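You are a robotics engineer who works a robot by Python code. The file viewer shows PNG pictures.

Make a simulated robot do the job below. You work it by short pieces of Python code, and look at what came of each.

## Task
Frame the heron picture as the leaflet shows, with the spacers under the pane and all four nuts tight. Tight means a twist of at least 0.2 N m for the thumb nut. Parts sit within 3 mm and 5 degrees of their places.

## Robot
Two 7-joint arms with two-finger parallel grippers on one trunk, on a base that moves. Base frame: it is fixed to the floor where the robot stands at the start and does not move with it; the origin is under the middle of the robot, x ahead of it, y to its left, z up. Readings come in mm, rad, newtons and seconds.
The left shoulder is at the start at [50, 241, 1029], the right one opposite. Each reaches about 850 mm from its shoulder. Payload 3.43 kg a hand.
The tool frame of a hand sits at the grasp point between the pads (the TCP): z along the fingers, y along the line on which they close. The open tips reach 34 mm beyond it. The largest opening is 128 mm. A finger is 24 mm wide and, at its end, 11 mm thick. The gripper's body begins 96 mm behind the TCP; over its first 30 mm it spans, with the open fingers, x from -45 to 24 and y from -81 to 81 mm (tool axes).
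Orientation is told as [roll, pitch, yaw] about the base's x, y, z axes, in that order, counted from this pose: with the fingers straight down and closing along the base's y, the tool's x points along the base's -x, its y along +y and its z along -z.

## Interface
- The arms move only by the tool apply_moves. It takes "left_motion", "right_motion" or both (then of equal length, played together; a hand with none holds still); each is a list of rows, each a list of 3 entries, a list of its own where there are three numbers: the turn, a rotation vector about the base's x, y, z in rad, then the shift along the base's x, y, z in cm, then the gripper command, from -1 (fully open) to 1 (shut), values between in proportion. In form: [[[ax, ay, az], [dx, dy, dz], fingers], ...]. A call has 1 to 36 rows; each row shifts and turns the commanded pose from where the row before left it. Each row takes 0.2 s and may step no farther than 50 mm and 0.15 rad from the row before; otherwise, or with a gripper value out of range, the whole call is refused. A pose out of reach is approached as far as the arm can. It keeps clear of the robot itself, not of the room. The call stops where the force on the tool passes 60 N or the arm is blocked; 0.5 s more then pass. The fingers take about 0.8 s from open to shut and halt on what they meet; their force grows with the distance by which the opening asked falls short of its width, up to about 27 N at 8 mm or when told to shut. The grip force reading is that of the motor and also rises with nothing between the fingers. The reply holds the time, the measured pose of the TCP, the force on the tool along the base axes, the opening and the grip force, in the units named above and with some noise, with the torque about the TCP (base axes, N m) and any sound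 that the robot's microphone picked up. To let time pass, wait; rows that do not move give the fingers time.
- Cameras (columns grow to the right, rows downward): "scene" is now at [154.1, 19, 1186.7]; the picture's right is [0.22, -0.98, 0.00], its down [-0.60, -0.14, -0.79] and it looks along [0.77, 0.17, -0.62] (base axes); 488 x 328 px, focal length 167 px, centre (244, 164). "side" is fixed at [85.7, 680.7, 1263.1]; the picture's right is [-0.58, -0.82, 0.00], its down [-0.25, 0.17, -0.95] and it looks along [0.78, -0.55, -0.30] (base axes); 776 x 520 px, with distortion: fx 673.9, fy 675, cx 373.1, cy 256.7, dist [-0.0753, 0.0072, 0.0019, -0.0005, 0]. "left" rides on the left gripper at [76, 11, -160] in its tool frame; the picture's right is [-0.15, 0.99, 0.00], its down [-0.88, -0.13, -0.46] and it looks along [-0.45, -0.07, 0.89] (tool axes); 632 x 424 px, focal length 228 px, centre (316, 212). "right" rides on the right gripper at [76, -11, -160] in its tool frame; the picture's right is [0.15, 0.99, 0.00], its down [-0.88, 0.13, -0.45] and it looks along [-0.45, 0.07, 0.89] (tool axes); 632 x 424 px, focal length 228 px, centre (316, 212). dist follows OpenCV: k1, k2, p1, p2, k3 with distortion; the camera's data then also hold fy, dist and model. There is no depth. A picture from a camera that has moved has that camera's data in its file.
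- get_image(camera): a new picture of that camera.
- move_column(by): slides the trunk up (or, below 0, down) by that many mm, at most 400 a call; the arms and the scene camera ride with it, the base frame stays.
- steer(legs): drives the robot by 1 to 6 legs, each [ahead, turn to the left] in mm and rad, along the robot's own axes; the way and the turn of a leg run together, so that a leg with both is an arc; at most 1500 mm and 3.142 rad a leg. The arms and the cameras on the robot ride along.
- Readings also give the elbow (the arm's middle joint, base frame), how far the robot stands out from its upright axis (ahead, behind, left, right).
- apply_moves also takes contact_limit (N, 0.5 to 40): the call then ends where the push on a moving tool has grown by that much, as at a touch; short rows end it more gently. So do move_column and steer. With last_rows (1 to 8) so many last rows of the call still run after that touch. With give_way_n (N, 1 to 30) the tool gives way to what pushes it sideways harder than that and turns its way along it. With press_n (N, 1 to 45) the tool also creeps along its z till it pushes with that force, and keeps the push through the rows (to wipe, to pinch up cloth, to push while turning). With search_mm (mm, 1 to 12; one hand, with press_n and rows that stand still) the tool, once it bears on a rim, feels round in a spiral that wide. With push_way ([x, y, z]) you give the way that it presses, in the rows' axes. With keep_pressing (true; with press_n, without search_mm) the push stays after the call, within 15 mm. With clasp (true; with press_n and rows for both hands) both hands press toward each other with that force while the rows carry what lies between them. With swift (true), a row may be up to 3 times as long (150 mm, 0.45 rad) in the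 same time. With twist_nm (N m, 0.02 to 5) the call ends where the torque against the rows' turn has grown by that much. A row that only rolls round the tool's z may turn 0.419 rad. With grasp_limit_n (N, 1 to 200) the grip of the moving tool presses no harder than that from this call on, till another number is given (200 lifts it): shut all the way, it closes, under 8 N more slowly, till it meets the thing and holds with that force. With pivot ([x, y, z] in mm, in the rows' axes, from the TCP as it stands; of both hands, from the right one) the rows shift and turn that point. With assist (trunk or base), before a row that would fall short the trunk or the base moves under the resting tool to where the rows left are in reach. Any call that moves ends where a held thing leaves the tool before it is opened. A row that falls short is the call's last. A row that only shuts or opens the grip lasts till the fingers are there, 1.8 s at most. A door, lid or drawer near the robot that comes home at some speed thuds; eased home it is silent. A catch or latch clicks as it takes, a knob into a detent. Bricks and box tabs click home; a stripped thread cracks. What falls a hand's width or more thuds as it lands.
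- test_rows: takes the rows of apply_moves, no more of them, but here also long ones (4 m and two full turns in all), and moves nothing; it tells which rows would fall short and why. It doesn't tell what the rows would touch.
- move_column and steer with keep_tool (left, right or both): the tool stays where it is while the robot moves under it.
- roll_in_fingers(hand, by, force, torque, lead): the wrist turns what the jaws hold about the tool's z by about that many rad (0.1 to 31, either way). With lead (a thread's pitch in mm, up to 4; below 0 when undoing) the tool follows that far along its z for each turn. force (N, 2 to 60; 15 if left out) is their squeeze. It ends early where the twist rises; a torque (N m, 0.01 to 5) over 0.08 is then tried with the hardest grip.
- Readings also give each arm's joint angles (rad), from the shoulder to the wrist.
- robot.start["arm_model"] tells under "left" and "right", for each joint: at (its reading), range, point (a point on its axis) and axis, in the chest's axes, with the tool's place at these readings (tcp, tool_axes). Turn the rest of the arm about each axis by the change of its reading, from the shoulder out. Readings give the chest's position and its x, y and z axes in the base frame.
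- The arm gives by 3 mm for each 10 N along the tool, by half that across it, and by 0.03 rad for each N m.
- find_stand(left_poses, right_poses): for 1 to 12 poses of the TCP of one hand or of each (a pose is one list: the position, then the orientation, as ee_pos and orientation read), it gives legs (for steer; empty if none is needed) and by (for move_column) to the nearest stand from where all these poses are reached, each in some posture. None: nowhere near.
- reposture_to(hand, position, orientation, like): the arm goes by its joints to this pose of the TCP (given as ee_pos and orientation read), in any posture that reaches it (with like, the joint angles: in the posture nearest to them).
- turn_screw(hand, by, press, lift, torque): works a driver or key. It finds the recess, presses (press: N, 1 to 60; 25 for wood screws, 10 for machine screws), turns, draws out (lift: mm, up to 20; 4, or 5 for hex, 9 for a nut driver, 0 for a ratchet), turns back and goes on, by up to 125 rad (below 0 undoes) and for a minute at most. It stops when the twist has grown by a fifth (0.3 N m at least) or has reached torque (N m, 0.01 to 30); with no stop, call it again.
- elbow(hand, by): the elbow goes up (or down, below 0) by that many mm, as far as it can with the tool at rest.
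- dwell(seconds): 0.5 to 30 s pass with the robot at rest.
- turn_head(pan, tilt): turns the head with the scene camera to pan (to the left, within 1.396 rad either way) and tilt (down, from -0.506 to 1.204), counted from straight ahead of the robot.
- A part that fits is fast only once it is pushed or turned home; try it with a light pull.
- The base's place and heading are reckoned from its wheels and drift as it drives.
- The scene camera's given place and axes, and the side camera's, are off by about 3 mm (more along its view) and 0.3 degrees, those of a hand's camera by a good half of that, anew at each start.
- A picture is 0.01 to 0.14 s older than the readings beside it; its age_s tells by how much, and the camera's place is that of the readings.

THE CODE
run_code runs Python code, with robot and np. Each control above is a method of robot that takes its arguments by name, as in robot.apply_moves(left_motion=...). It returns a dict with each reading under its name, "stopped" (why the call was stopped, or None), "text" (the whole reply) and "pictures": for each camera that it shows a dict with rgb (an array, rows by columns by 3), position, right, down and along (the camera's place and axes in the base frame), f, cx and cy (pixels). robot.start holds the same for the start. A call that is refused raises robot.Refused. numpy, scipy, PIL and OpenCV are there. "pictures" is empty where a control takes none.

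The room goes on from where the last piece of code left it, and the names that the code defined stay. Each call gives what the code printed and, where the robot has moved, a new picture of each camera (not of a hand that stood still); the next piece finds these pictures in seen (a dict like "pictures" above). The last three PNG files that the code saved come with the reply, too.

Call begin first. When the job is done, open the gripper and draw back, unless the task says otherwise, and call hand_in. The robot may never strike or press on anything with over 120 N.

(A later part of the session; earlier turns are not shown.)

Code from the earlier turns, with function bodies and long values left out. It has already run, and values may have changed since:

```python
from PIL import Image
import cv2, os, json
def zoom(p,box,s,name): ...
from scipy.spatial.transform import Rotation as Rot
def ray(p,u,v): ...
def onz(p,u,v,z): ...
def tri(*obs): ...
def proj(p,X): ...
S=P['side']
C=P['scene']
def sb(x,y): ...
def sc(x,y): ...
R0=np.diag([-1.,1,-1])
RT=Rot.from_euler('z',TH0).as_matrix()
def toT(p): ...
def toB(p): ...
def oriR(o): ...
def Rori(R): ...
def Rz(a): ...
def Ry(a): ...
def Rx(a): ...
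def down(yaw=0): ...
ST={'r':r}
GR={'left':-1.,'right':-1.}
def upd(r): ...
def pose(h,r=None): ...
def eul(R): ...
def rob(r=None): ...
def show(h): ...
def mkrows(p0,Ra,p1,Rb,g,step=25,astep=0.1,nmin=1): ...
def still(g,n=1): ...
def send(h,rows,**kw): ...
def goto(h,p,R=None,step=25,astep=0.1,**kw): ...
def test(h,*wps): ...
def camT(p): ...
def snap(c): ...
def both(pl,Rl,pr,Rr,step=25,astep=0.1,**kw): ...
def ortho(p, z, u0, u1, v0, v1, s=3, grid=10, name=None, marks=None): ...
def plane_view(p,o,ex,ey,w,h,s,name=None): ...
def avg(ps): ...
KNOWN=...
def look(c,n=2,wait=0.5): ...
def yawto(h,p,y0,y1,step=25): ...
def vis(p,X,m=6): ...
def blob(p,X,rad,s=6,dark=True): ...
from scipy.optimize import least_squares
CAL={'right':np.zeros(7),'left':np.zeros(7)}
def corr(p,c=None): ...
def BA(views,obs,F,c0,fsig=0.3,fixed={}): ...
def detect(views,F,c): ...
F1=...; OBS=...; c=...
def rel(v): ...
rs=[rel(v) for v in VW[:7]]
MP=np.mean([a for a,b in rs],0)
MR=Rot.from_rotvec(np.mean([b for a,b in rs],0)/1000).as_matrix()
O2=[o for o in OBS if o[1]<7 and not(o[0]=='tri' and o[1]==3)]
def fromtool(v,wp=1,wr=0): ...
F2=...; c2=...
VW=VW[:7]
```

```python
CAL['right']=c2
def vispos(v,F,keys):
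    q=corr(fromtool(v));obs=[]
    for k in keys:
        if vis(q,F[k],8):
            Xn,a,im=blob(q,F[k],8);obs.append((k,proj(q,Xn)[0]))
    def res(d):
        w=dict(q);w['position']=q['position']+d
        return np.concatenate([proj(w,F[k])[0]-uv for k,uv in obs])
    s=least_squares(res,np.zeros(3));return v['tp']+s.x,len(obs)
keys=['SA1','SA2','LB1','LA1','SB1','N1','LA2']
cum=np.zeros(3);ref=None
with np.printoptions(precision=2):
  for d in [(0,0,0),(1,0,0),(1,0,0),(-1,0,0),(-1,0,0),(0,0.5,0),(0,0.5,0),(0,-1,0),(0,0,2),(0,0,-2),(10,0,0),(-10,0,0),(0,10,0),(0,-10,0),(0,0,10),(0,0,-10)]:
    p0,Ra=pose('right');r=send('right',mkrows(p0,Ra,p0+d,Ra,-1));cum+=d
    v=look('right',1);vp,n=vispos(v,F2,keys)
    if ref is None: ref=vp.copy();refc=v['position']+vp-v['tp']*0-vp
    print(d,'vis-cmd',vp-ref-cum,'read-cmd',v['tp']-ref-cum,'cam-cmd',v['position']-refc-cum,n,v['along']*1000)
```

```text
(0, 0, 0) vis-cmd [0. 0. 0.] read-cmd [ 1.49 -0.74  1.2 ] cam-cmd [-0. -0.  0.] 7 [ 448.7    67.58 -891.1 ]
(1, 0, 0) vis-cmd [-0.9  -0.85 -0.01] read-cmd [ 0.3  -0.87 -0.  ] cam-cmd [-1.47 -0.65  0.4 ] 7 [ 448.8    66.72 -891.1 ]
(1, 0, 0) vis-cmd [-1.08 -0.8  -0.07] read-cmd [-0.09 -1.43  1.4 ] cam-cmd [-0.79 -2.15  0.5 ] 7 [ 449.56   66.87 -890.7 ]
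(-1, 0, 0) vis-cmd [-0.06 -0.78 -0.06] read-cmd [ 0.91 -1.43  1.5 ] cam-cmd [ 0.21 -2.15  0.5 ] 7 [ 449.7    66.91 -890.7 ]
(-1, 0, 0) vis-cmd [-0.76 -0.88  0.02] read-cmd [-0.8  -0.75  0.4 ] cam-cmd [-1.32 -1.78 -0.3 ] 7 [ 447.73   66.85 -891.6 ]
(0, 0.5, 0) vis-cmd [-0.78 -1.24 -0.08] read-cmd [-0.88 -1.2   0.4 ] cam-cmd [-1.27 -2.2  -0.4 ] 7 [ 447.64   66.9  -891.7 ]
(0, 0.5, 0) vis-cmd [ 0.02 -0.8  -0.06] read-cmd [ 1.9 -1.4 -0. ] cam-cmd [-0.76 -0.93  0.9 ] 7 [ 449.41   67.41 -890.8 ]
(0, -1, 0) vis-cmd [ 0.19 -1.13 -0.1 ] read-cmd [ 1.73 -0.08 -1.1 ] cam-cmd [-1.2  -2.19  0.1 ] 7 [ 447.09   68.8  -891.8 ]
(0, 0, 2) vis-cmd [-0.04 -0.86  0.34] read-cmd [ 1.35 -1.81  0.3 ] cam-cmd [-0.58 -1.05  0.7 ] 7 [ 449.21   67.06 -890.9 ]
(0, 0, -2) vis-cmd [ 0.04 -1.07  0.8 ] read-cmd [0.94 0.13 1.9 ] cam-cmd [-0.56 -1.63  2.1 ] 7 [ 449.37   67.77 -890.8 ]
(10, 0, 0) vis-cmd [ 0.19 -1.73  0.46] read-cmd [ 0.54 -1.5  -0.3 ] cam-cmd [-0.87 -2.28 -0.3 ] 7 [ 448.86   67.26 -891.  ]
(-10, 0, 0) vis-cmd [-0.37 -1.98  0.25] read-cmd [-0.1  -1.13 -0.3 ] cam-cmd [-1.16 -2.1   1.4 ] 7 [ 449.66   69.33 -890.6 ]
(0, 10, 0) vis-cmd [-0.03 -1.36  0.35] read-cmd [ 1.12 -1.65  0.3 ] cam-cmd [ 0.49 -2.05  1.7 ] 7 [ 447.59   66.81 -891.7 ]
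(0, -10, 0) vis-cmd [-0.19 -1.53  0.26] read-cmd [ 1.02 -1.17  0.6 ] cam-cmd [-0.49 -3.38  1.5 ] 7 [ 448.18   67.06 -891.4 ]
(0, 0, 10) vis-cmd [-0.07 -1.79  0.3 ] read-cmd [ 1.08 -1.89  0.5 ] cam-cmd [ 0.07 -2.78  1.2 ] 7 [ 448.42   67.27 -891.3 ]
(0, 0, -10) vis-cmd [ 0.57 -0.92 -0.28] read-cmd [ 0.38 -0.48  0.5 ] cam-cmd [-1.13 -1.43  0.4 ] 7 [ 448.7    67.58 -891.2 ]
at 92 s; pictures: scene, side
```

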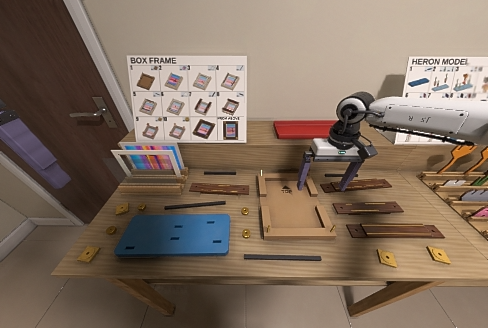

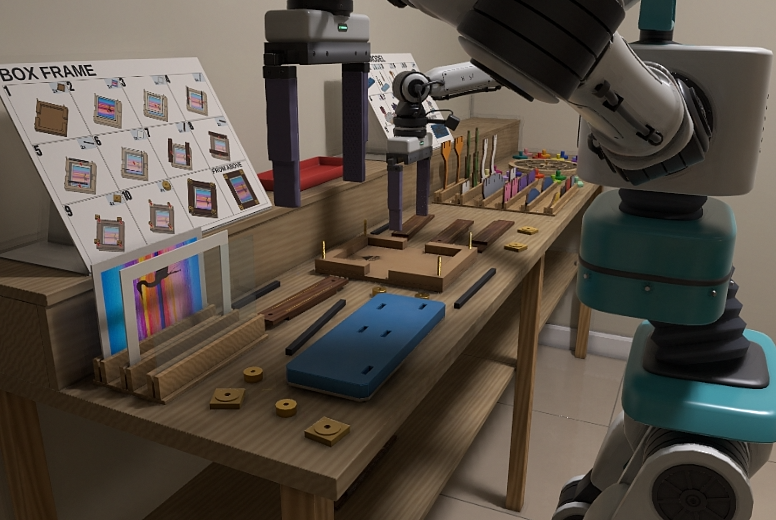

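```python
MPs={};MRs={}
def setmount(h,views):
    rs=[rel(v) for v in views];MPs[h]=np.mean([a for a,b in rs],0);MRs[h]=Rot.from_rotvec(np.mean([b for a,b in rs],0)/1000).as_matrix()
setmount('right',VW);print(MPs)
def fuse(v):
    h=v['hand'];q=dict(v);M0=np.c_[v['right'],v['down'],v['along']]
    M=0.6*M0+0.4*v['tR']@MRs[h];a,_,b=np.linalg.svd(M);M=a@b
    Rt=M@MRs[h].T
    q['position']=0.5*v['position']+0.5*(v['tp']+Rt@MPs[h])
    q['right'],q['down'],q['along']=M.T
    q['tR']=Rt;q['tp']=q['position']-Rt@MPs[h]
    return q
def BA2(views,obs,F,c0,fsig=0.3,zfix={}):
    ks=[k for k in F if sum(o[0]==k for o in obs)>=2]
    obs=[o for o in obs if o[0] in ks];nv=len(views);nk=len(ks)
    def res(x):
        c=x[:7];e=x[7+3*nk:].reshape(nv,6)
        vs=[corr(v,c+np.r_[e[i],0]) for i,v in enumerate(views)];X={k:x[7+3*i:10+3*i] for i,k in enumerate(ks)}
        r=[(proj(vs[i],X[k])[0]-uv)/0.15 for k,i,uv,a in obs]
        return np.concatenate(r+[[(X[k][2]-z)/0.3 for k,z in zfix.items()],c[:3]/2,c[3:6]/3,[c[6]/fsig],e[:,:3].ravel()/0.45,e[:,3:].ravel()/0.8])
    x0=np.concatenate([c0]+[F[k] for k in ks]+[np.zeros(6*nv)])
    s=least_squares(res,x0,loss='soft_l1')
    rr=res(s.x)[:2*len(obs)].reshape(-1,2)*.15
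    cov=np.linalg.inv(s.jac.T@s.jac)
    return s.x[:7],{k:s.x[7+3*i:10+3*i] for i,k in enumerate(ks)},rr,obs,np.sqrt(np.diag(cov))[:7],s.x[7+3*nk:].reshape(nv,6)
FV=[fuse(v) for v in VW]
OBS,til=detect(FV,F2,c2)
OBS=[o for o in OBS if (o[0]!='tri' and 20<o[3]<52) or (o[0]=='tri' and 310<o[3]<360)]
c3,F3,rr,ob,sd,EV=BA2(FV,OBS,F2,c2)
with np.printoptions(precision=2):
    print(c3,sd,np.sqrt((rr**2).mean()),np.median(np.abs(rr)));print(EV.std(0))
    for k in F3: print(k,F3[k])
def grip(h,g,n=3,**kw):
    GR[h]=float(g);return send(h,still(g,n),**kw)
grip('right',1)
goto('right',[279,-645,920],down(0))
r=goto('right',[279,-645,880],down(0),step=2,contact_limit=2)
show('right');print(r['text'])
```

```text
{'right': array([  75.2,  -11.3, -158.8])}
[-0.5  -0.86 -2.96  0.75 -2.91  0.34 -0.05] [0.22 0.45 0.81 0.8  0.69 1.14 0.3 ] 0.1268821883187273 0.04657707001851463
[0.29 0.26 0.32 0.41 0.29 0.6 ]
tri [ 279.37 -645.11  858.95]
LA1 [ 285.31 -805.7   855.95]
LA2 [  310.23 -1033.89   855.77]
SA1 [ 189.89 -812.29  862.6 ]
SA2 [ 195.88 -991.47  863.19]
LB1 [ 114.16 -826.2   855.63]
LB2 [  113.2  -1055.58   855.97]
SB1 [ 269.41 -487.32  861.83]
N1 [ 180.72 -491.59  858.67]
N2 [ 103.45 -495.46  859.24]
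P1 [  38.18 -868.55  858.87]
STOPPED: stopped in row 15 (right hand): the force on the tool changed by as much as was asked; the commanded pose now lies on the row's line, as far along as the tool got
>> stopped in row 15 (right hand): the force on the tool changed by as much as was asked; the commanded pose now lies on the row's line, as far along as the tool got
right p [ 278.5 -643.9  894.8] e [-0.1 -0.2 -0. ] F [-0.2 -0.5  1.2] T [-0.04, -0.01, -0.02] open 0.0 gf 21.2 q [1.655, 0.4, -1.892, 1.192, -1.389, 1.332, -2.381] elb [  51.7 -829.2 1198.9]
time: 98.9
left_ee_pos: [675.8, 321.0, 1149.1]
left_orientation: [-0.003, -0.002, 0.508]
left_force: [-0.9, 0.6, 0.4]
left_wrist_torque: [-0.02, 0.01, -0.01]
left_opening: 127.9
left_gripper_force: 0.0
left_joint angles: [-0.471, 1.892, 0.969, 1.866, -1.136, 1.915, -2.55]
left_elbow: [395.4, 326.3, 1276.2]
right_ee_pos: [1130.2, -51.2, 894.8]
right_orientation: [-0.001, -0.003, 0.502]
right_force: [0.1, -0.5, 1.2]
right_wrist_torque: [-0.03, -0.03, -0.02]
right_opening: 0.0
right_gripper_force: 21.2
right_joint angles: [1.655, 0.4, -1.892, 1.192, -1.389, 1.332, -2.381]
right_elbow: [1020.6, -322.8, 1198.9]
right joints allow a turn about the tool's z of: [5.585, -0.524]
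trunk travel left (down, up): [-351.0, 50.0]
robot x, y, heading: [554.6, -195.8, 0.506]
stands out: [617.0, 280.0, 597.0, 416.0]
chest position: [555.6, -190.5, 1179.9]
chest axes: [[0.8742, 0.4856, 0.0001], [-0.4856, 0.8742, 0.0], [-0.0001, 0.0, 1.0]]
head pan, tilt: [-0.002, 0.702]
stopped in row 15 (right hand): the force on the tool changed by as much as was asked; the commanded pose now lies on the row's line, as far along as the tool got
at 99 s; pictures: scene, right, side
```

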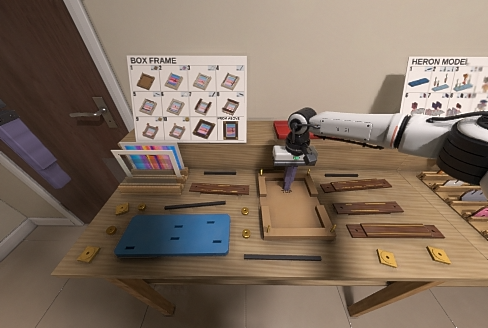

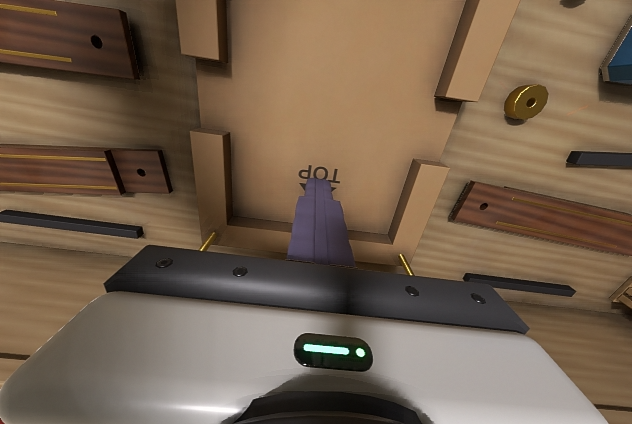

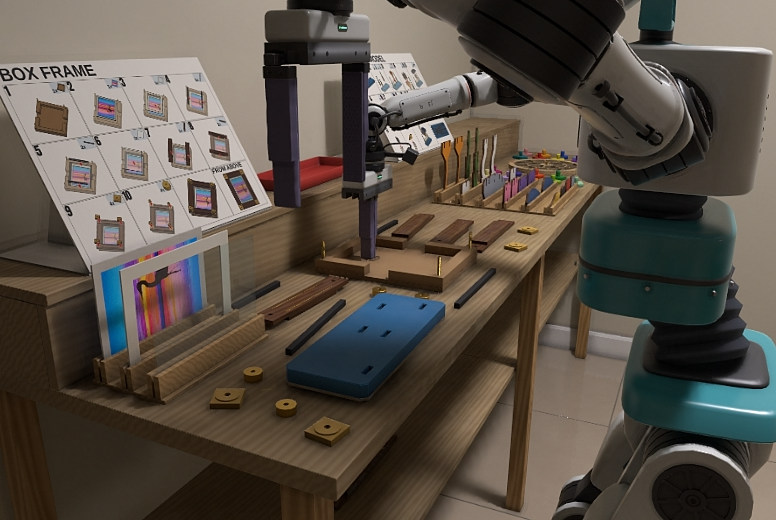

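```python
def fpose(h):
    v=look(h,1,0.5);q=fuse(v);return q['tp'],q['tR'],q
def force(h): return RT.T@np.array(ST['r'].get(h+'_mean force',ST['r'][h+'_force']))
def rel_move(h,d,step=25,**kw):
    p0,Ra=pose(h);return send(h,mkrows(p0,Ra,p0+np.array(d,float),Ra,GR[h],step),**kw)
print(fpose('right')[0],force('right'))
VT=look('right');
rel_move('right',[0,0,50])
for uv,zs in [((62,-790),900),((160,-736),925)]:
    goto('right',[*uv,960],down(0));goto('right',[*uv,zs],down(0))
    r=rel_move('right',[0,0,-25],step=1,contact_limit=2)
    print(fpose('right')[0],force('right'))
    rel_move('right',[0,0,60])
```

```text
[ 278.  -643.9  894.6] [-0.4  0.3  0.1]
STOPPED: stopped in row 19 (right hand): the force on the tool changed by as much as was asked; the commanded pose now lies on the row's line, as far along as the tool got
>> stopped in row 19 (right hand): the force on the tool changed by as much as was asked; the commanded pose now lies on the row's line, as far along as the tool got
[  61.2 -791.1  883.8] [-0.3 -0.2  0.5]
STOPPED: stopped in row 15 (right hand): the force on the tool changed by as much as was asked; the commanded pose now lies on the row's line, as far along as the tool got
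>> stopped in row 15 (right hand): the force on the tool changed by as much as was asked; the commanded pose now lies on the row's line, as far along as the tool got
[ 162.1 -737.7  912.3] [-0.2  0.2  0.3]
at 118 s; pictures: scene, right, side
```

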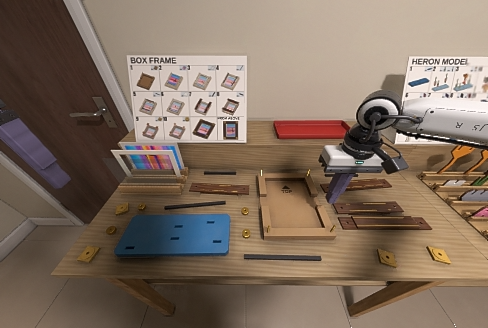

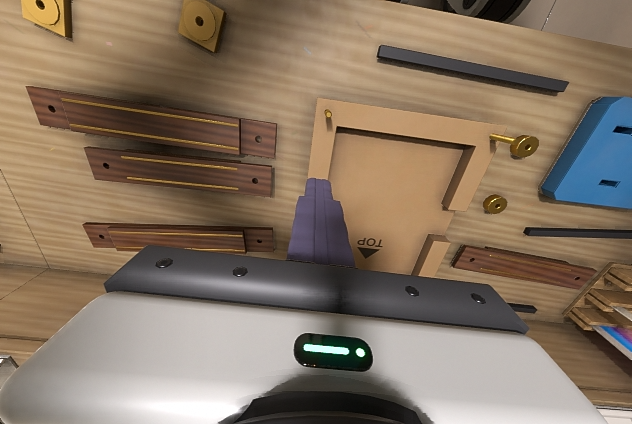

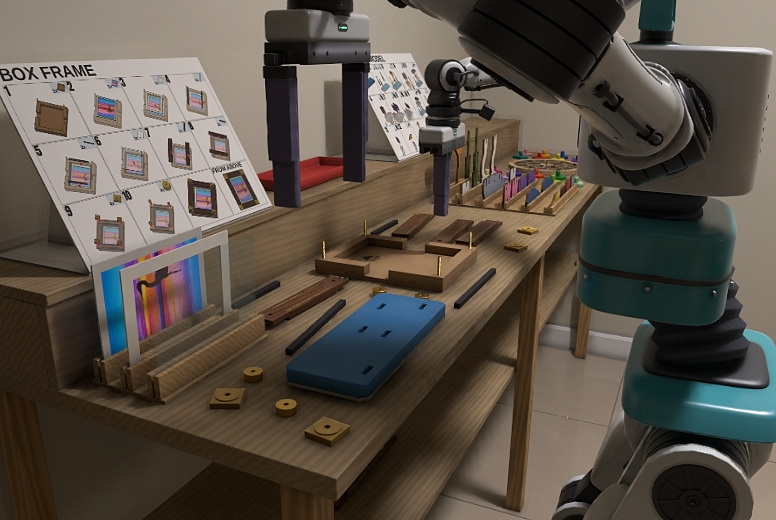

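```python
import glob
fs=sorted(glob.glob('pics/*_right.png'));print(fs[-8:])
Image.fromarray(np.vstack([np.hstack([np.array(Image.open(f).convert('RGB')) for f in fs[-8:][i:i+2]]) for i in (2,4,6)])).save('a.png')
CAL['right']=c3
def view(h,n=2): return corr(fuse(look(h,n)))
q=view('right')
ortho(q,856,0,400,-1120,-700,2.5,50,'b.png',[F3[k] for k in F3]);
print(ST['r']['text'])
```

```text
['pics/167_right.png', 'pics/171_right.png', 'pics/173_right.png', 'pics/175_right.png', 'pics/176_right.png', 'pics/182_right.png', 'pics/188_right.png', 'pics/190_right.png']
time: 118.3
left_ee_pos: [675.9, 321.0, 1149.2]
left_orientation: [-0.003, -0.002, 0.508]
left_force: [-0.8, -0.2, -0.4]
left_mean force: [0.06, 0.15, 0.2]
left_wrist_torque: [0.0, 0.0, 0.0]
left_opening: 127.9
left_gripper_force: 0.0
left_joint angles: [-0.471, 1.892, 0.969, 1.866, -1.134, 1.915, -2.55]
left_elbow: [396.8, 325.4, 1273.8]
right_ee_pos: [1073.8, -189.4, 972.8]
right_orientation: [-0.002, -0.001, 0.498]
right_force: [-1.0, -0.6, -0.3]
right_mean force: [-0.23, 0.58, -0.26]
right_wrist_torque: [-0.06, 0.01, 0.01]
right_opening: 0.0
right_gripper_force: 21.1
right_joint angles: [1.88, 0.894, -1.874, 1.829, -1.401, 1.466, -2.236]
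right_elbow: [1004.5, -478.0, 1235.5]
trunk travel left (down, up): [-350.0, 51.0]
robot x, y, heading: [554.6, -195.8, 0.506]
stands out: [501.0, 280.0, 597.0, 539.0]
chest position: [555.5, -192.0, 1179.3]
chest axes: [[0.8742, 0.4855, 0.0], [-0.4855, 0.8742, 0.0], [0.0, 0.0, 1.0]]
head pan, tilt: [-0.002, 0.702]
at 118 s; pictures: scene, side, a.png, b.png
```

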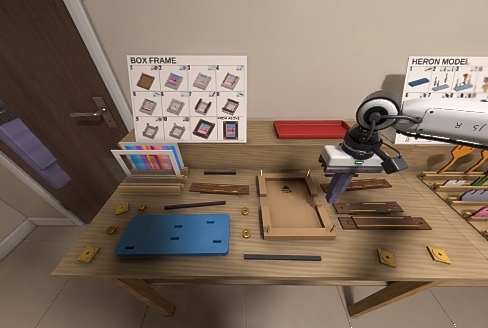

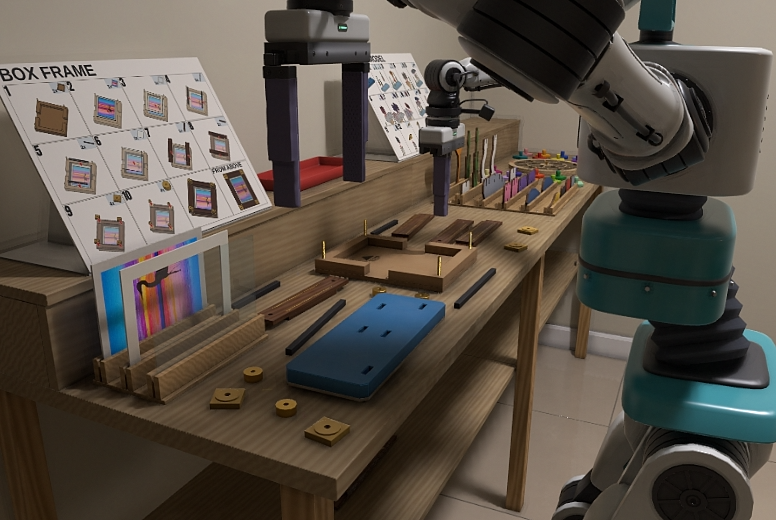

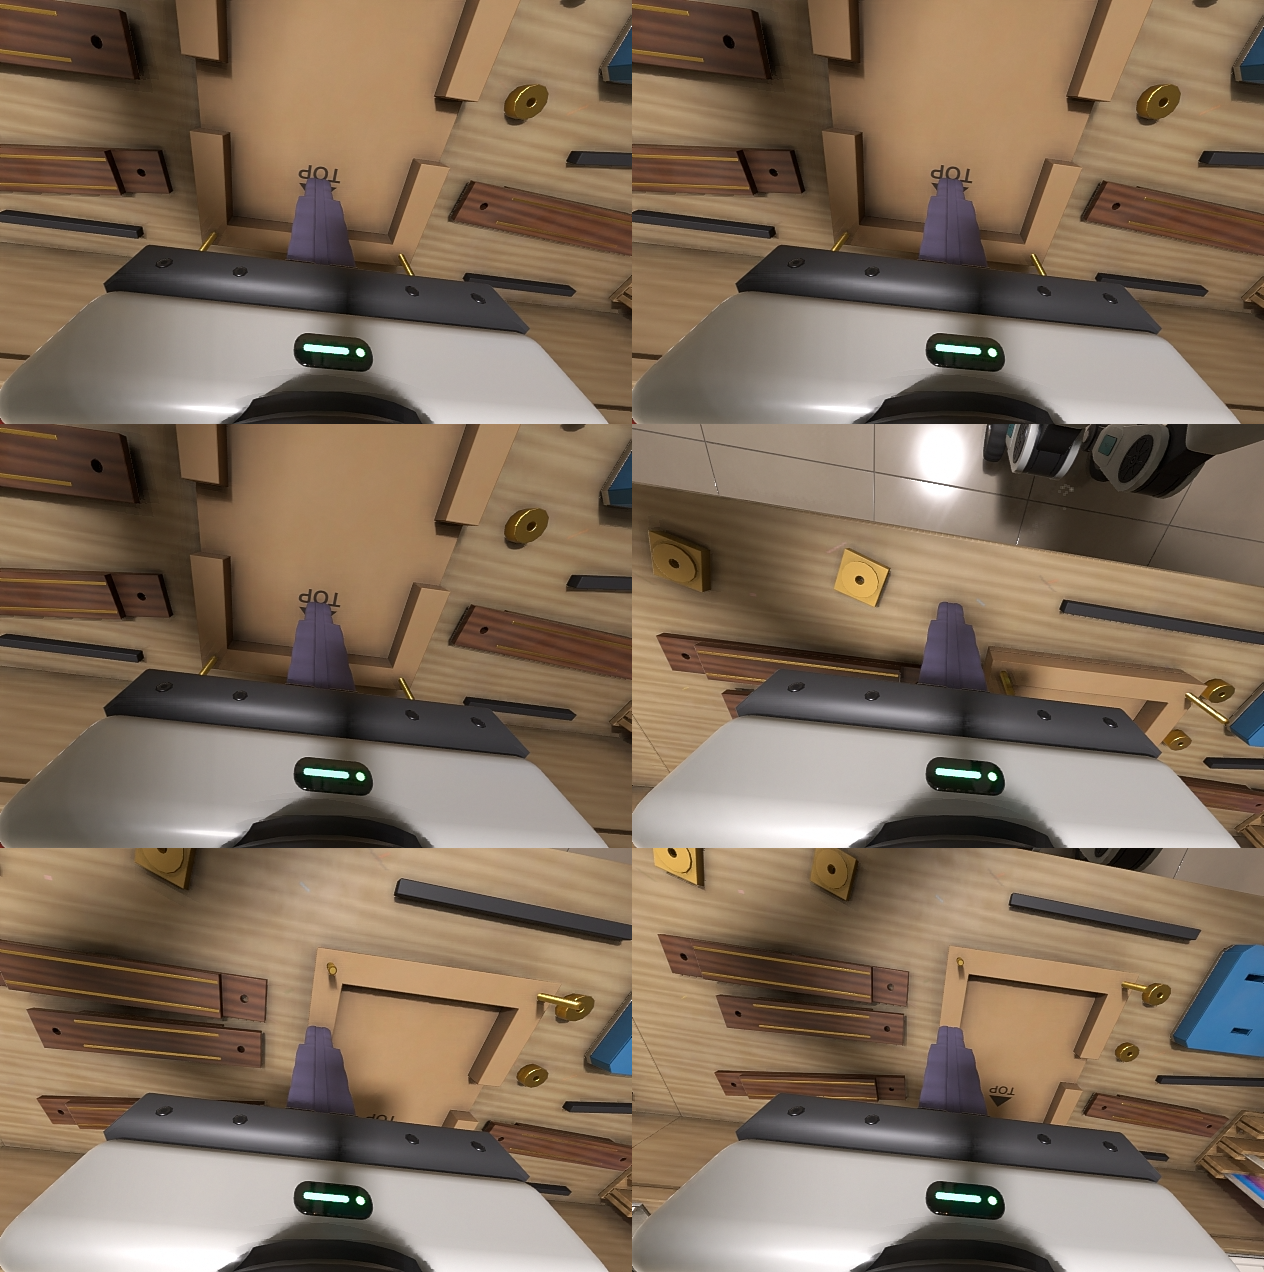

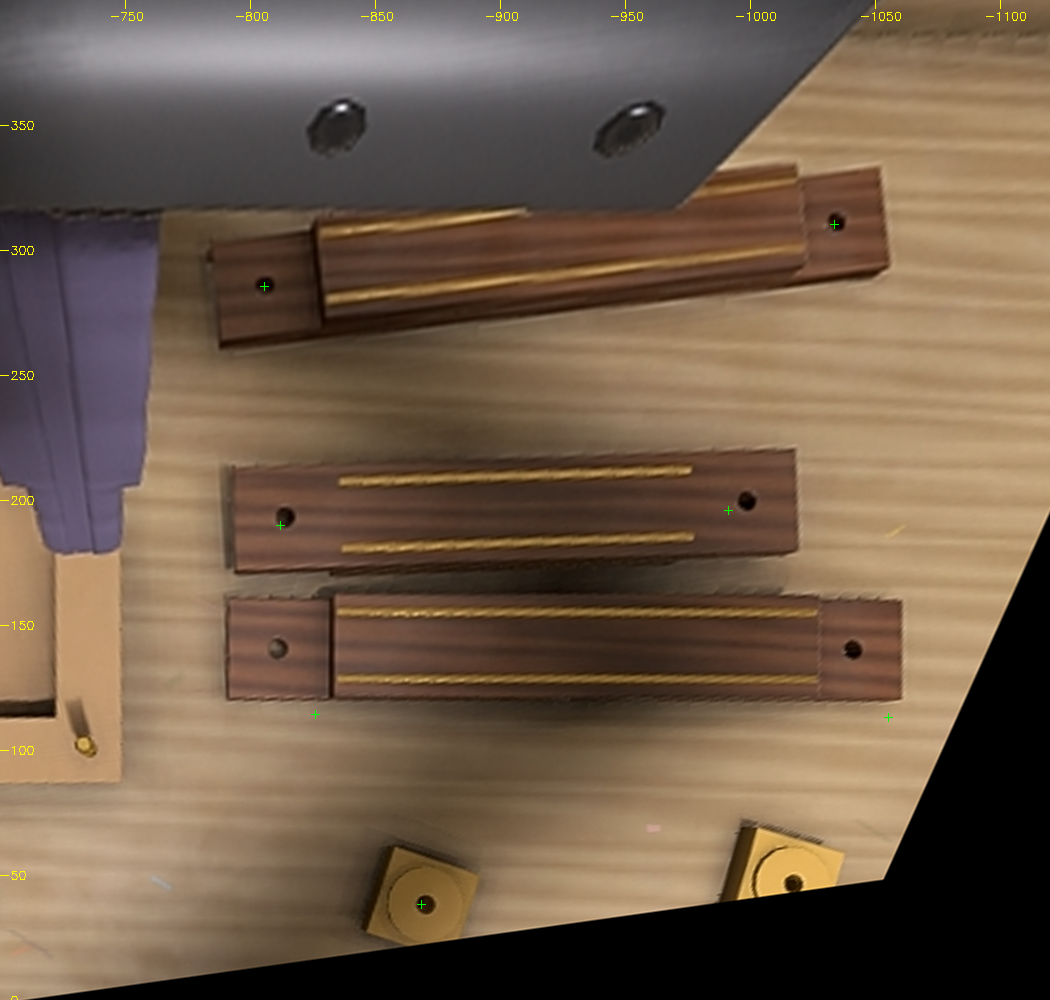

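```python
def onax(p,u,v,ax,val):
    o,d=ray(p,u,v); return o+d*(val-o[ax])/d[ax]
sd_=snap('side');print(sd_['position'])
for uv in [(579,260),(563,505),(624,400),(582,170)]:
    print(uv,onax(sd_,*uv,1,-420))
# lower shelf front edge
print(onax(sd_,520,345,0,30),onax(sd_,520,345,0,50), tri((camT(S),520,505),(camT(C),342,212)))
grip('right',-1)
goto('right',[200,-600,1030],down(0))
goto('right',[220,-470,1020],down(0));show('right')
QL=view('right')
ortho(QL,858,0,400,-560,-30,2.5,50,'a.png');
```

```text
[-284.4  500.5 1263.1]
(579, 260) [-155.  -420.   978.6]
(563, 505) [-169.4 -420.   576.5]
(624, 400) [-237.7 -420.   779.5]
(582, 170) [-148.1 -420.  1104.1]
[  30.  -924.5  600.2] [   50.  -1015.1   558. ] (array([   40.7, -1124. ,    18.1]), [5.68, 5.68])
right p [ 218.5 -469.7 1019. ] e [-0.2  0.1  0.2] F [-0.2 -0.7 -0.6] T [0.03, -0.01, -0.03] open 128.1 gf 0.0 q [1.843, 0.044, -1.751, 1.143, -1.257, 1.541, -2.072] elb [  59.8 -722.8 1259.7]
at 124 s; pictures: scene, right, side, a.png
```

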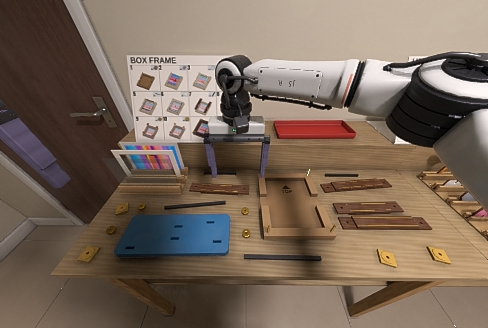

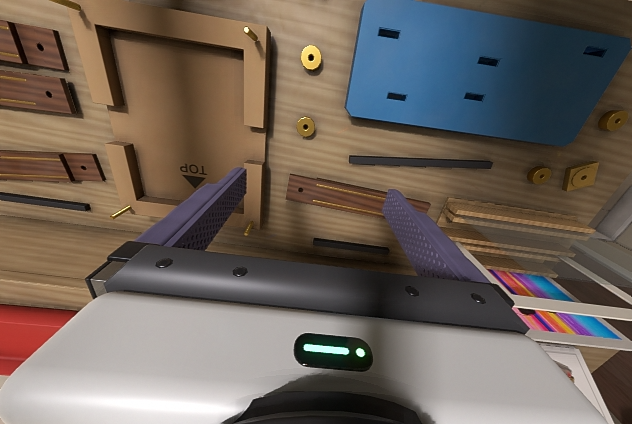

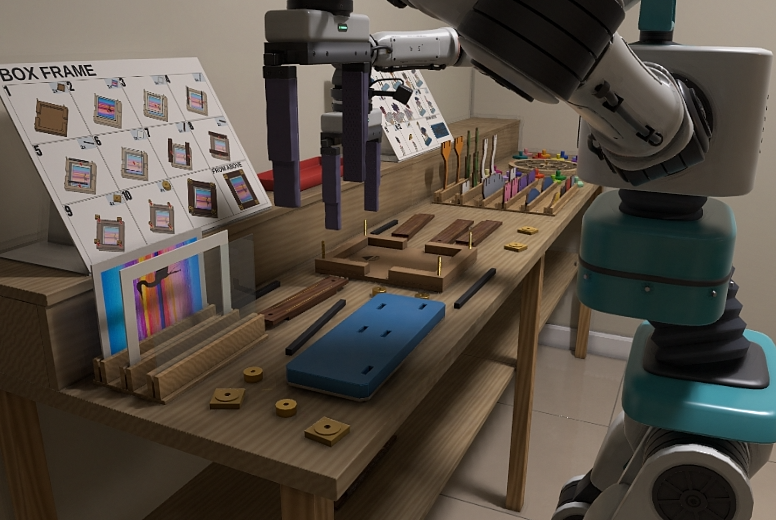

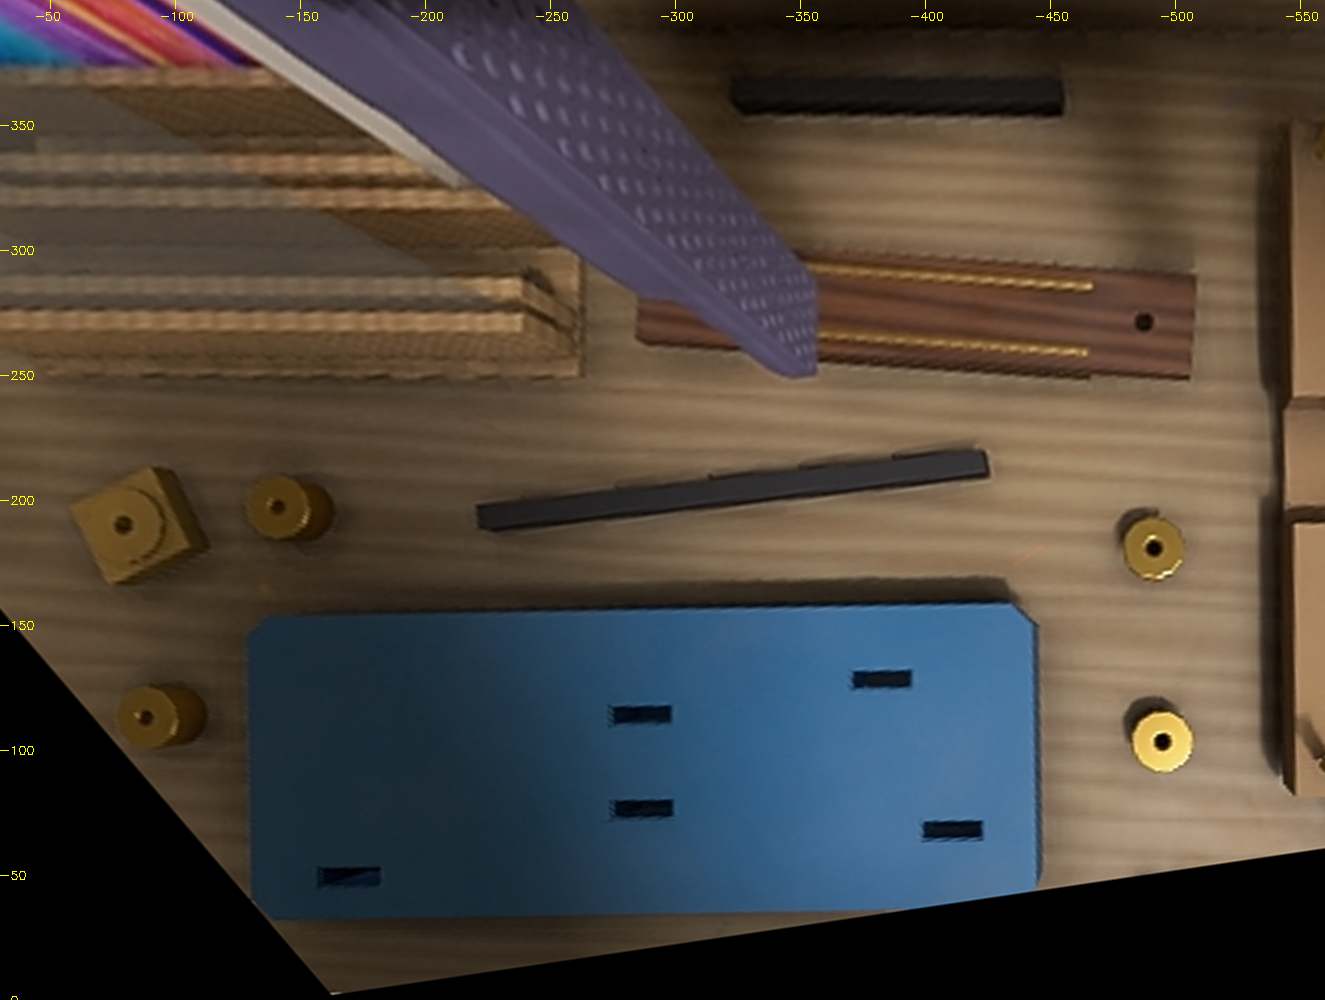

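```python
CV=[corr(v,c3+np.r_[EV[i],0]) for i,v in enumerate(FV)]
def edge_pts(p,z,A,B,half=4,n=15,pol=0):
    A=np.array(A,float);B=np.array(B,float);d=(B-A)/np.linalg.norm(B-A);nn=np.array([-d[1],d[0]])
    ts=np.arange(-half,half+.01,0.1);out=[]
    g=p['rgb'].astype(np.float32)
    for f in np.linspace(0,1,n):
        c=A+(B-A)*f
        if p.get('hand')=='right' and not p.get('nomask') and not vis(p,[*c,z],4): continue
        prof=0
        for w in(-1,0,1):
            X=np.c_[c+w*d+ts[:,None]*nn,np.full(len(ts),z)];uv=(proj(p,X)-0.5).astype(np.float32)
            prof=prof+cv2.remap(g,uv[:,0][None],uv[:,1][None],cv2.INTER_CUBIC)[0]
        from scipy.ndimage import gaussian_filter1d
        dd=gaussian_filter1d(prof,3,axis=0,order=1)
        m=np.linalg.norm(dd,axis=1) if pol==0 else pol*dd.sum(1)
        i=m[3:-3].argmax()+3;out.append(c+ts[i]*nn)
    return np.array(out)
ims=[ortho(CV[i],878.3,75,365,-765,-525,2.2,20) for i in (0,1,2,3)]
Image.fromarray(np.vstack([np.hstack(ims[:2]),np.hstack(ims[2:])])).save('a.png')
with np.printoptions(precision=2):
  for nm,A,B,ax,pol in [('L lo',(125,-567),(185,-567),1,0),('L hi',(250,-566),(310,-566),1,0),('R lo',(125,-723),(185,-723),1,0),('R hi',(250,-722),(310,-722),1,0),('near l',(113,-580),(113,-620),0,0),('near r',(114,-670),(114,-710),0,0),('far l',(320,-580),(320,-620),0,0),('far r',(321,-670),(321,-710),0,0)]:
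    o=[]
    for p in CV+[QL]:
        e=edge_pts(p,878.3,A,B,3)
        o.append(np.median(e[:,ax]) if len(e)>8 else np.nan)
    print(nm,np.array(o),np.nanmedian(o))
```

```text
L lo [-568.4  -567.7  -568.2  -568.55 -569.3      nan -569.6  -569.5  -569.5  -568.7  -569.1  -569.1  -567.5 ] -568.9000000000001
L hi [-567.5 -566.9 -567.3    nan    nan    nan -568.6    nan -568.4    nan    nan    nan    nan] -567.5
R lo [-723.7 -722.8 -723.4 -724.2 -724.9 -724.5 -725.5 -725.4 -724.7 -723.8 -724.6 -724.3 -722.7] -724.3
R hi [   nan -721.9 -722.5 -723.2 -724.  -723.4    nan -724.1 -723.3 -722.8    nan -723.3 -722. ] -723.25
near l [112.1 110.4 110.4 110.4 110.4   nan 110.3 110.4 115.1 111.1 110.3 112.4 111.2] 110.4
near r [112.8   nan 111.4 111.3 111.4   nan 113.  111.4   nan 111.7 112.1 113.1 111.8] 111.75
far l [317.4 320.8   nan   nan   nan   nan 317.4   nan   nan   nan   nan   nan   nan] 317.4
far r [318.4   nan   nan 321.4   nan   nan   nan 318.4 318.6   nan   nan 322.8 318.4] 318.5
at 124 s; pictures: a.png
```

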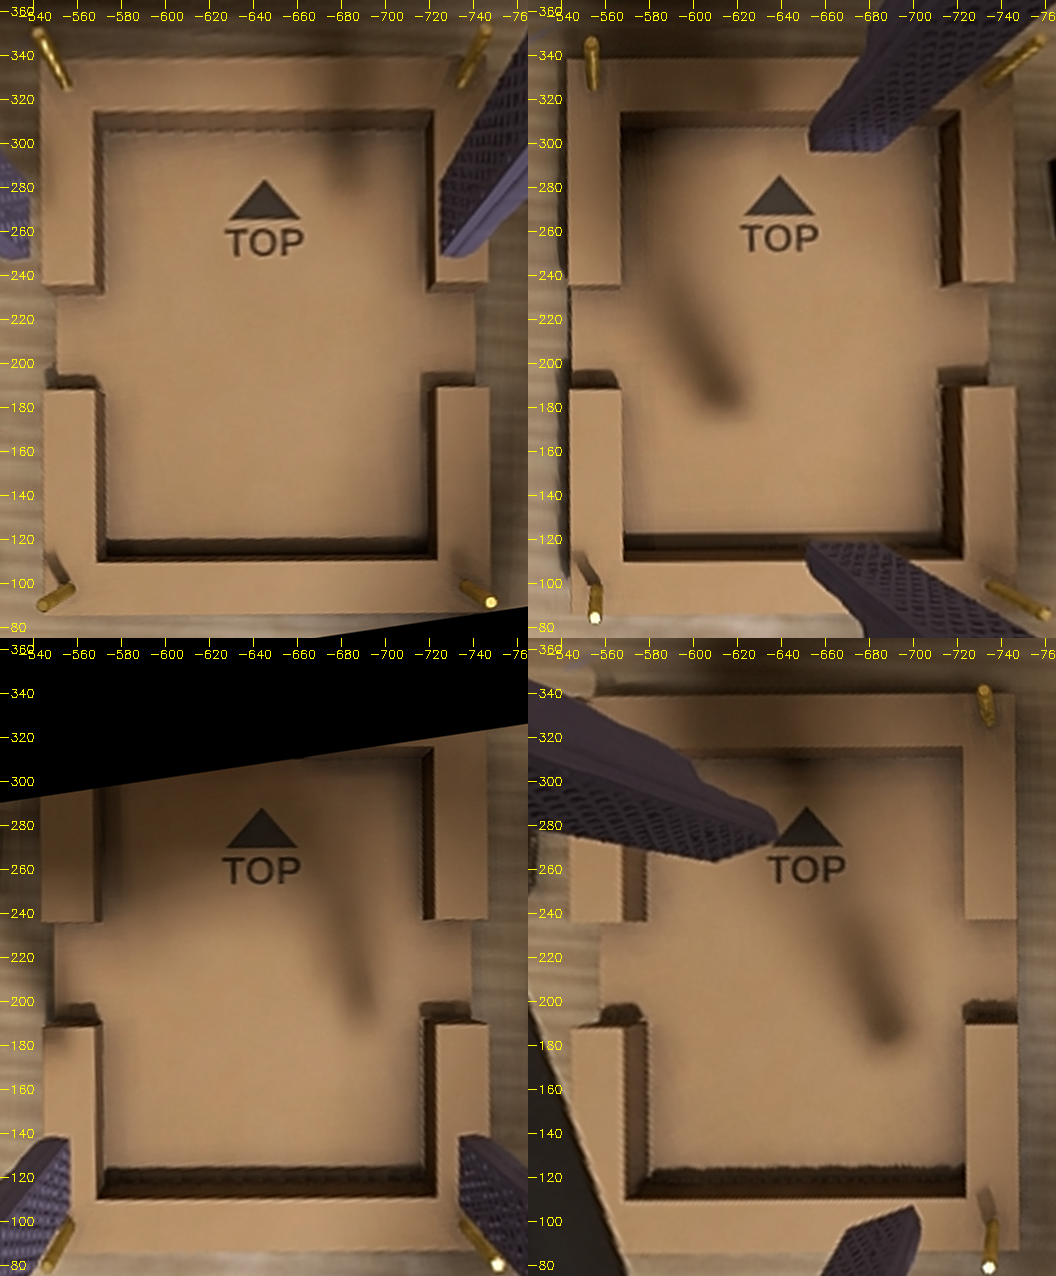

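```python
goto('right',[120,-900,1080],down(0))
goto('left',[120,-330,1100],down(0))
LV=[]
goto('left',[220,-480,990],down(0));LV.append(look('left'));y=0
for p,yy in [([190,-490,980],90),([150,-500,980],180),([170,-520,980],250),([170,-470,980],90),([200,-500,970],0)]:
    yawto('left',p,y,yy);y=yy
    LV.append(look('left'));show('left')
for p,R in [([190,-520,985],Rx(-25)@R0),([230,-520,985],Ry(-25)@R0),([180,-450,985],Rx(18)@R0),([170,-480,985],Ry(18)@R0)]:
    goto('left',p,R);LV.append(look('left'));show('left')
goto('left',[170,-420,1060],down(0))
Image.fromarray(np.vstack([np.hstack([v['rgb'] for v in LV[i:i+2]]) for i in (0,2,6)])).save('a.png')
```

```text
>> left hand out of reach, approached as far as the arm can: row 3 (row 3: joint 1, 2 at its end (1 is at the shoulder); short by 25.0 mm and 0.0 rad)
>> left hand out of reach, approached as far as the arm can: row 1 (row 1: joint 1, 2 at its end (1 is at the shoulder); short by 10.0 mm and 0.087 rad)
left p [ 139.5 -362.6 1073.7] e [-0.2 -0.3  1.7] F [-1.1  0.4 -0.7] T [-0.04, -0.06, 0.0] open 127.9 gf 0.1 q [-1.154, 2.562, 1.464, 1.761, -1.211, 1.623, -1.944] elb [   5.8  -94.1 1283.9]
>> left hand out of reach, approached as far as the arm can: row 2 (row 2: joint 1, 2 at its end (1 is at the shoulder); short by 6.0 mm and 0.122 rad)
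left p [ 139.2 -364.2 1071. ] e [-0.6 -0.3  9.1] F [-0.3 -0.2  0. ] T [0.03, -0.03, -0.01] open 127.9 gf 0.1 q [-1.143, 2.564, 1.442, 1.765, -1.203, 1.6, -1.817] elb [   0.8  -98.1 1289.1]
>> left hand out of reach, approached as far as the arm can: row 1 (row 1: joint 1, 2 at its end (1 is at the shoulder); short by 10.0 mm and 0.105 rad)
left p [ 140.4 -364.2 1068.7] e [-1.  -0.2  7.3] F [-0.7  0.   0.5] T [0.01, 0.0, 0.02] open 127.9 gf 0.1 q [-1.148, 2.559, 1.443, 1.768, -1.204, 1.592, -1.852] elb [   3.5  -93.2 1285.6]
>> left hand out of reach, approached as far as the arm can: row 2 (row 2: joint 1, 2 at its end (1 is at the shoulder); short by 3.0 mm and 0.07 rad)
left p [ 140.2 -368.4 1064.7] e [-0.9 -0.2 18.1] F [-0.6  0.2 -0.6] T [-0.01, -0.04, 0.02] open 127.9 gf 0.1 q [-1.143, 2.566, 1.428, 1.772, -1.206, 1.576, -1.656] elb [   4.3  -95.4 1288.8]
>> left hand out of reach, approached as far as the arm can: row 1 (row 1: joint 1, 2 at its end (1 is at the shoulder); short by 20.0 mm and 0.105 rad)
left p [ 140.1 -368.3 1063.7] e [-1.4 -0.1 19.1] F [ 0.9  0.1 -0.6] T [-0.0, -0.02, 0.01] open 127.9 gf 0.1 q [-1.147, 2.56, 1.426, 1.775, -1.206, 1.566, -1.641] elb [   1.1  -93.6 1286.3]
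>> left hand out of reach, approached as far as the arm can: row 1 (row 1: joint 1, 2 at its end (1 is at the shoulder); short by 13.0 mm and 0.035 rad)
left p [ 141.1 -375.6 1059.2] e [-3.  -0.1 18.1] F [-0.5 -0.2  1.1] T [0.02, -0.01, -0.03] open 127.9 gf 0.1 q [-1.159, 2.56, 1.426, 1.782, -1.215, 1.532, -1.651] elb [   3.4  -91.1 1284.5]
>> left hand out of reach, approached as far as the arm can: row 1 (row 1: joint 1, 2 at its end (1 is at the shoulder); short by 22.0 mm and 0.052 rad)
left p [ 142.  -376.2 1058.4] e [-3.  -0.5 17.6] F [-0.2 -0.2  0.7] T [0.01, 0.02, 0.0] open 127.9 gf 0.1 q [-1.159, 2.562, 1.426, 1.787, -1.222, 1.525, -1.655] elb [   3.4  -91.1 1284.5]
>> left hand out of reach, approached as far as the arm can: row 1 (row 1: joint 1, 2 at its end (1 is at the shoulder); short by 23.0 mm and 0.087 rad)
left p [ 141.9 -377.5 1057.2] e [-3.  -0.5 17.6] F [ 0.8 -0.1  0.6] T [-0.03, -0.01, -0.01] open 127.9 gf 0.0 q [-1.161, 2.562, 1.424, 1.789, -1.223, 1.524, -1.655] elb [   3.4  -91.1 1284.5]
>> left hand out of reach, approached as far as the arm can: row 1 (row 1: joint 1, 2 at its end (1 is at the shoulder); short by 20.0 mm and 0.07 rad)
left p [ 141.4 -376.5 1055.3] e [-3.2 -0.5 17.5] F [ 0.  -0.1 -0.4] T [0.0, -0.04, 0.0] open 127.9 gf 0.1 q [-1.161, 2.56, 1.422, 1.791, -1.225, 1.52, -1.655] elb [   4.7  -91.  1283.7]
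>> left hand out of reach, approached as far as the arm can: row 1 (row 1: joint 1, 2 at its end (1 is at the shoulder); short by 13.0 mm and 0.07 rad)
at 141 s; pictures: scene, right, left, side, a.png
```

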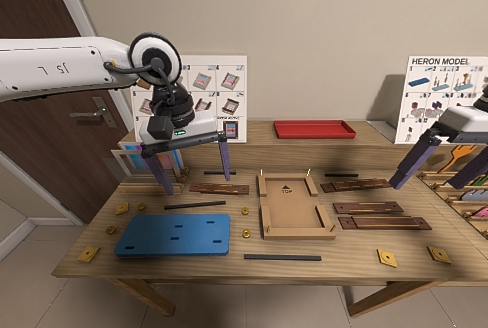

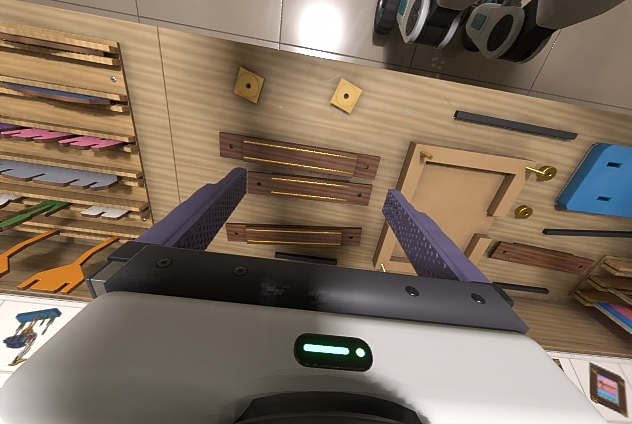

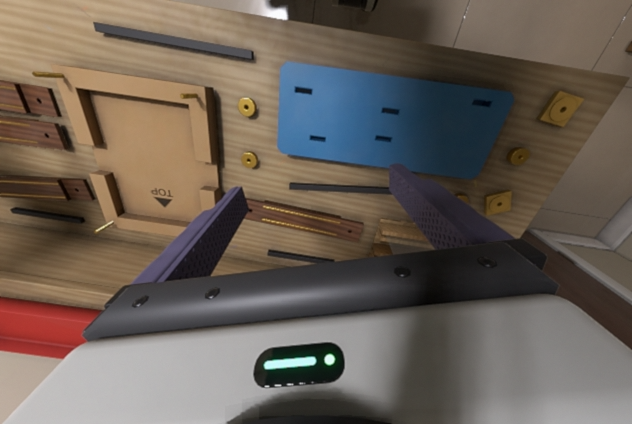

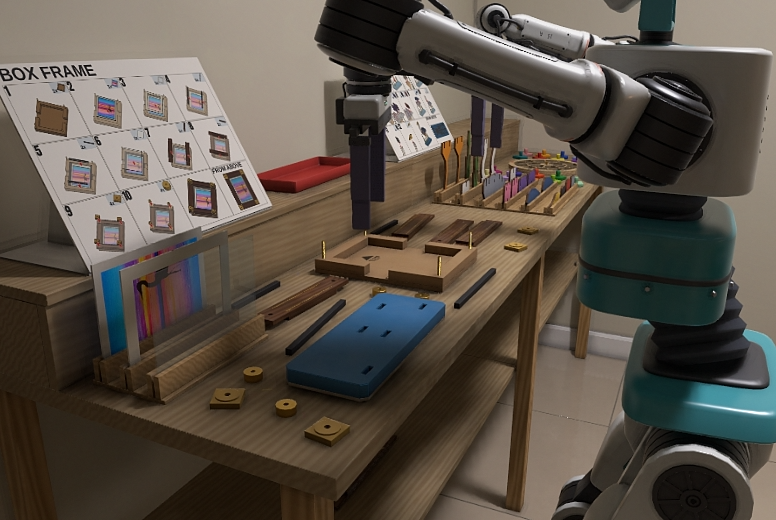

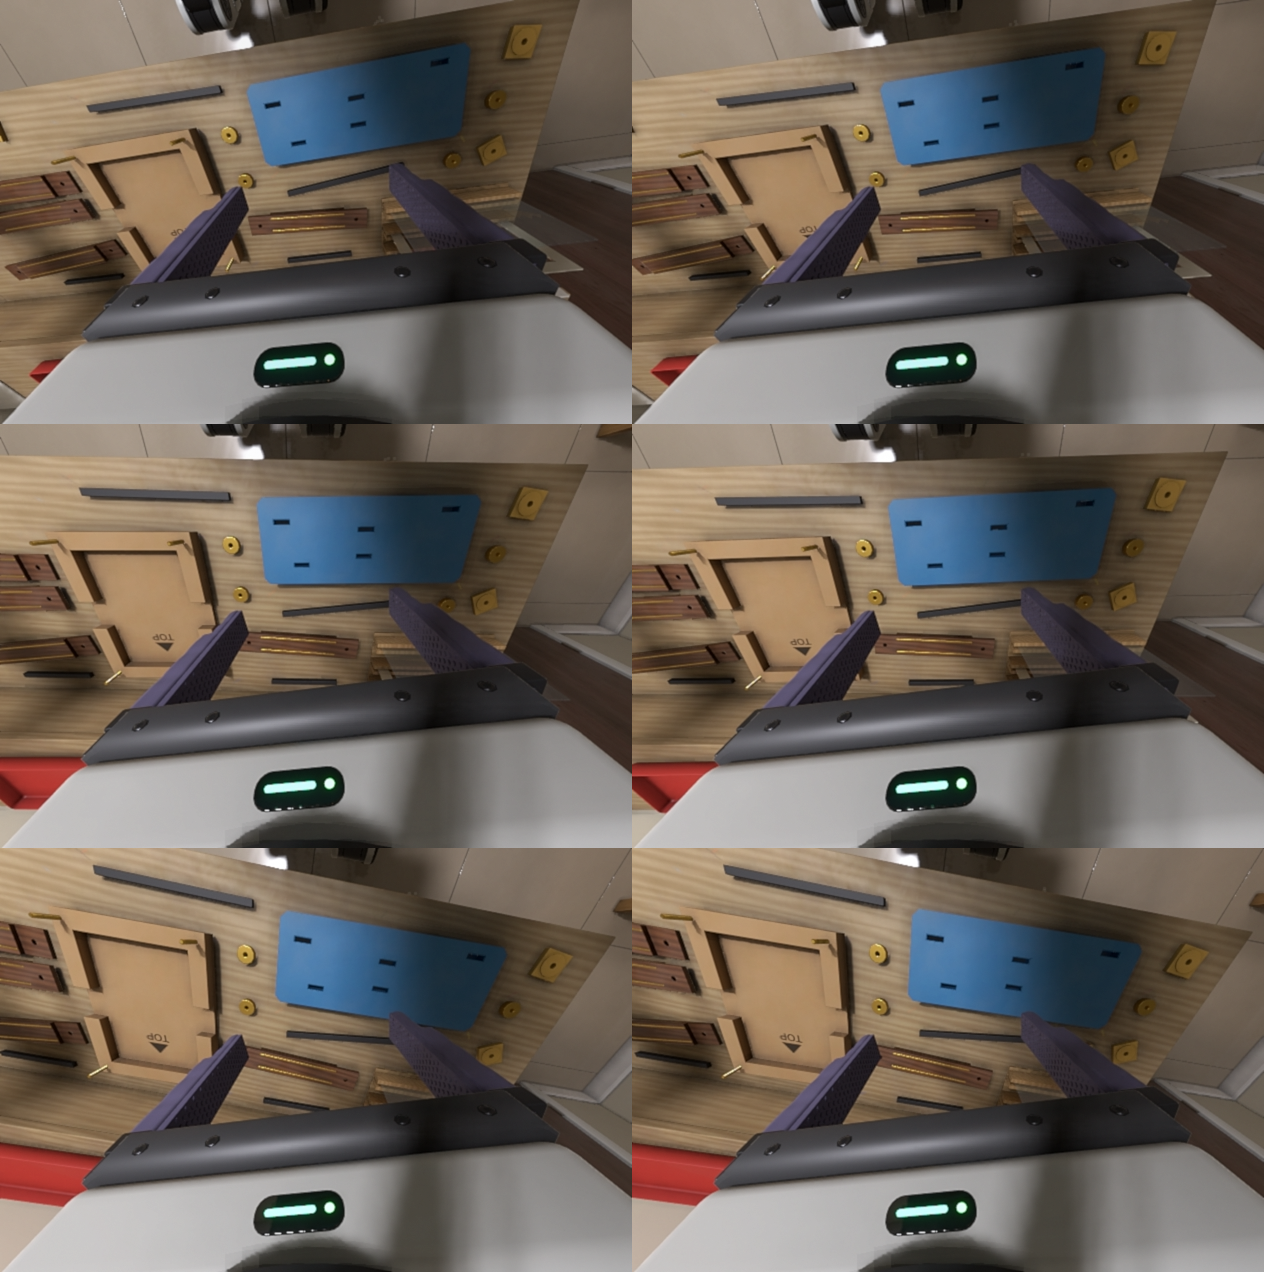

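```python
class Short(Exception): pass
def send(h,rows,**kw):
    for i in range(0,len(rows),36):
        r=upd(robot.apply_moves(**{h+'_motion':rows[i:i+36]},**kw))
        if 'out of reach' in r['text']: show(h);raise Short()
        if r['stopped']:
            if not any(k in kw for k in('contact_limit','twist_nm','search_mm','press_n')): show(h);raise Short()
            break
    return r
def upd(r):
    ST['r']=r
    for l in r['text'].split('\n'):
        k=l.split(':')[0]
        if k not in KNOWN and l.strip(): print('>>',l[:400])
    return r
goto('left',[60,-200,1130],down(10))
goto('left',[-20,-60,1150],down(20));show('left')
try:
    r=upd(robot.reposture_to(hand='left',position=toB([-20,-60,1150]).tolist(),orientation=Rori(down(20)).tolist(),like=[2.3,1.2,-2.0,1.9,-1.2,1.8,-2.2]))
except robot.Refused as e: print(e)
show('left')
```

```text
left p [ -18.5  -61.  1148.7] e [ 0.1  0.4 20.2] F [-0.7 -0.4 -0.5] T [0.03, 0.01, -0.01] open 127.9 gf 0.0 q [0.503, 1.796, 0.089, 2.018, -1.089, 2.005, -2.286] elb [-263.    55.4 1249. ]
left p [ -20.3  -59.2 1149.5] e [ 0.3  0.1 19.9] F [-0.5  0.2 -0.4] T [0.01, 0.0, 0.01] open 127.9 gf 0.1 q [0.475, 2.238, -0.171, 2.021, -0.88, 1.632, -2.548] elb [-312.9   -4.8 1356.5]
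at 147 s; pictures: scene, left, side
```

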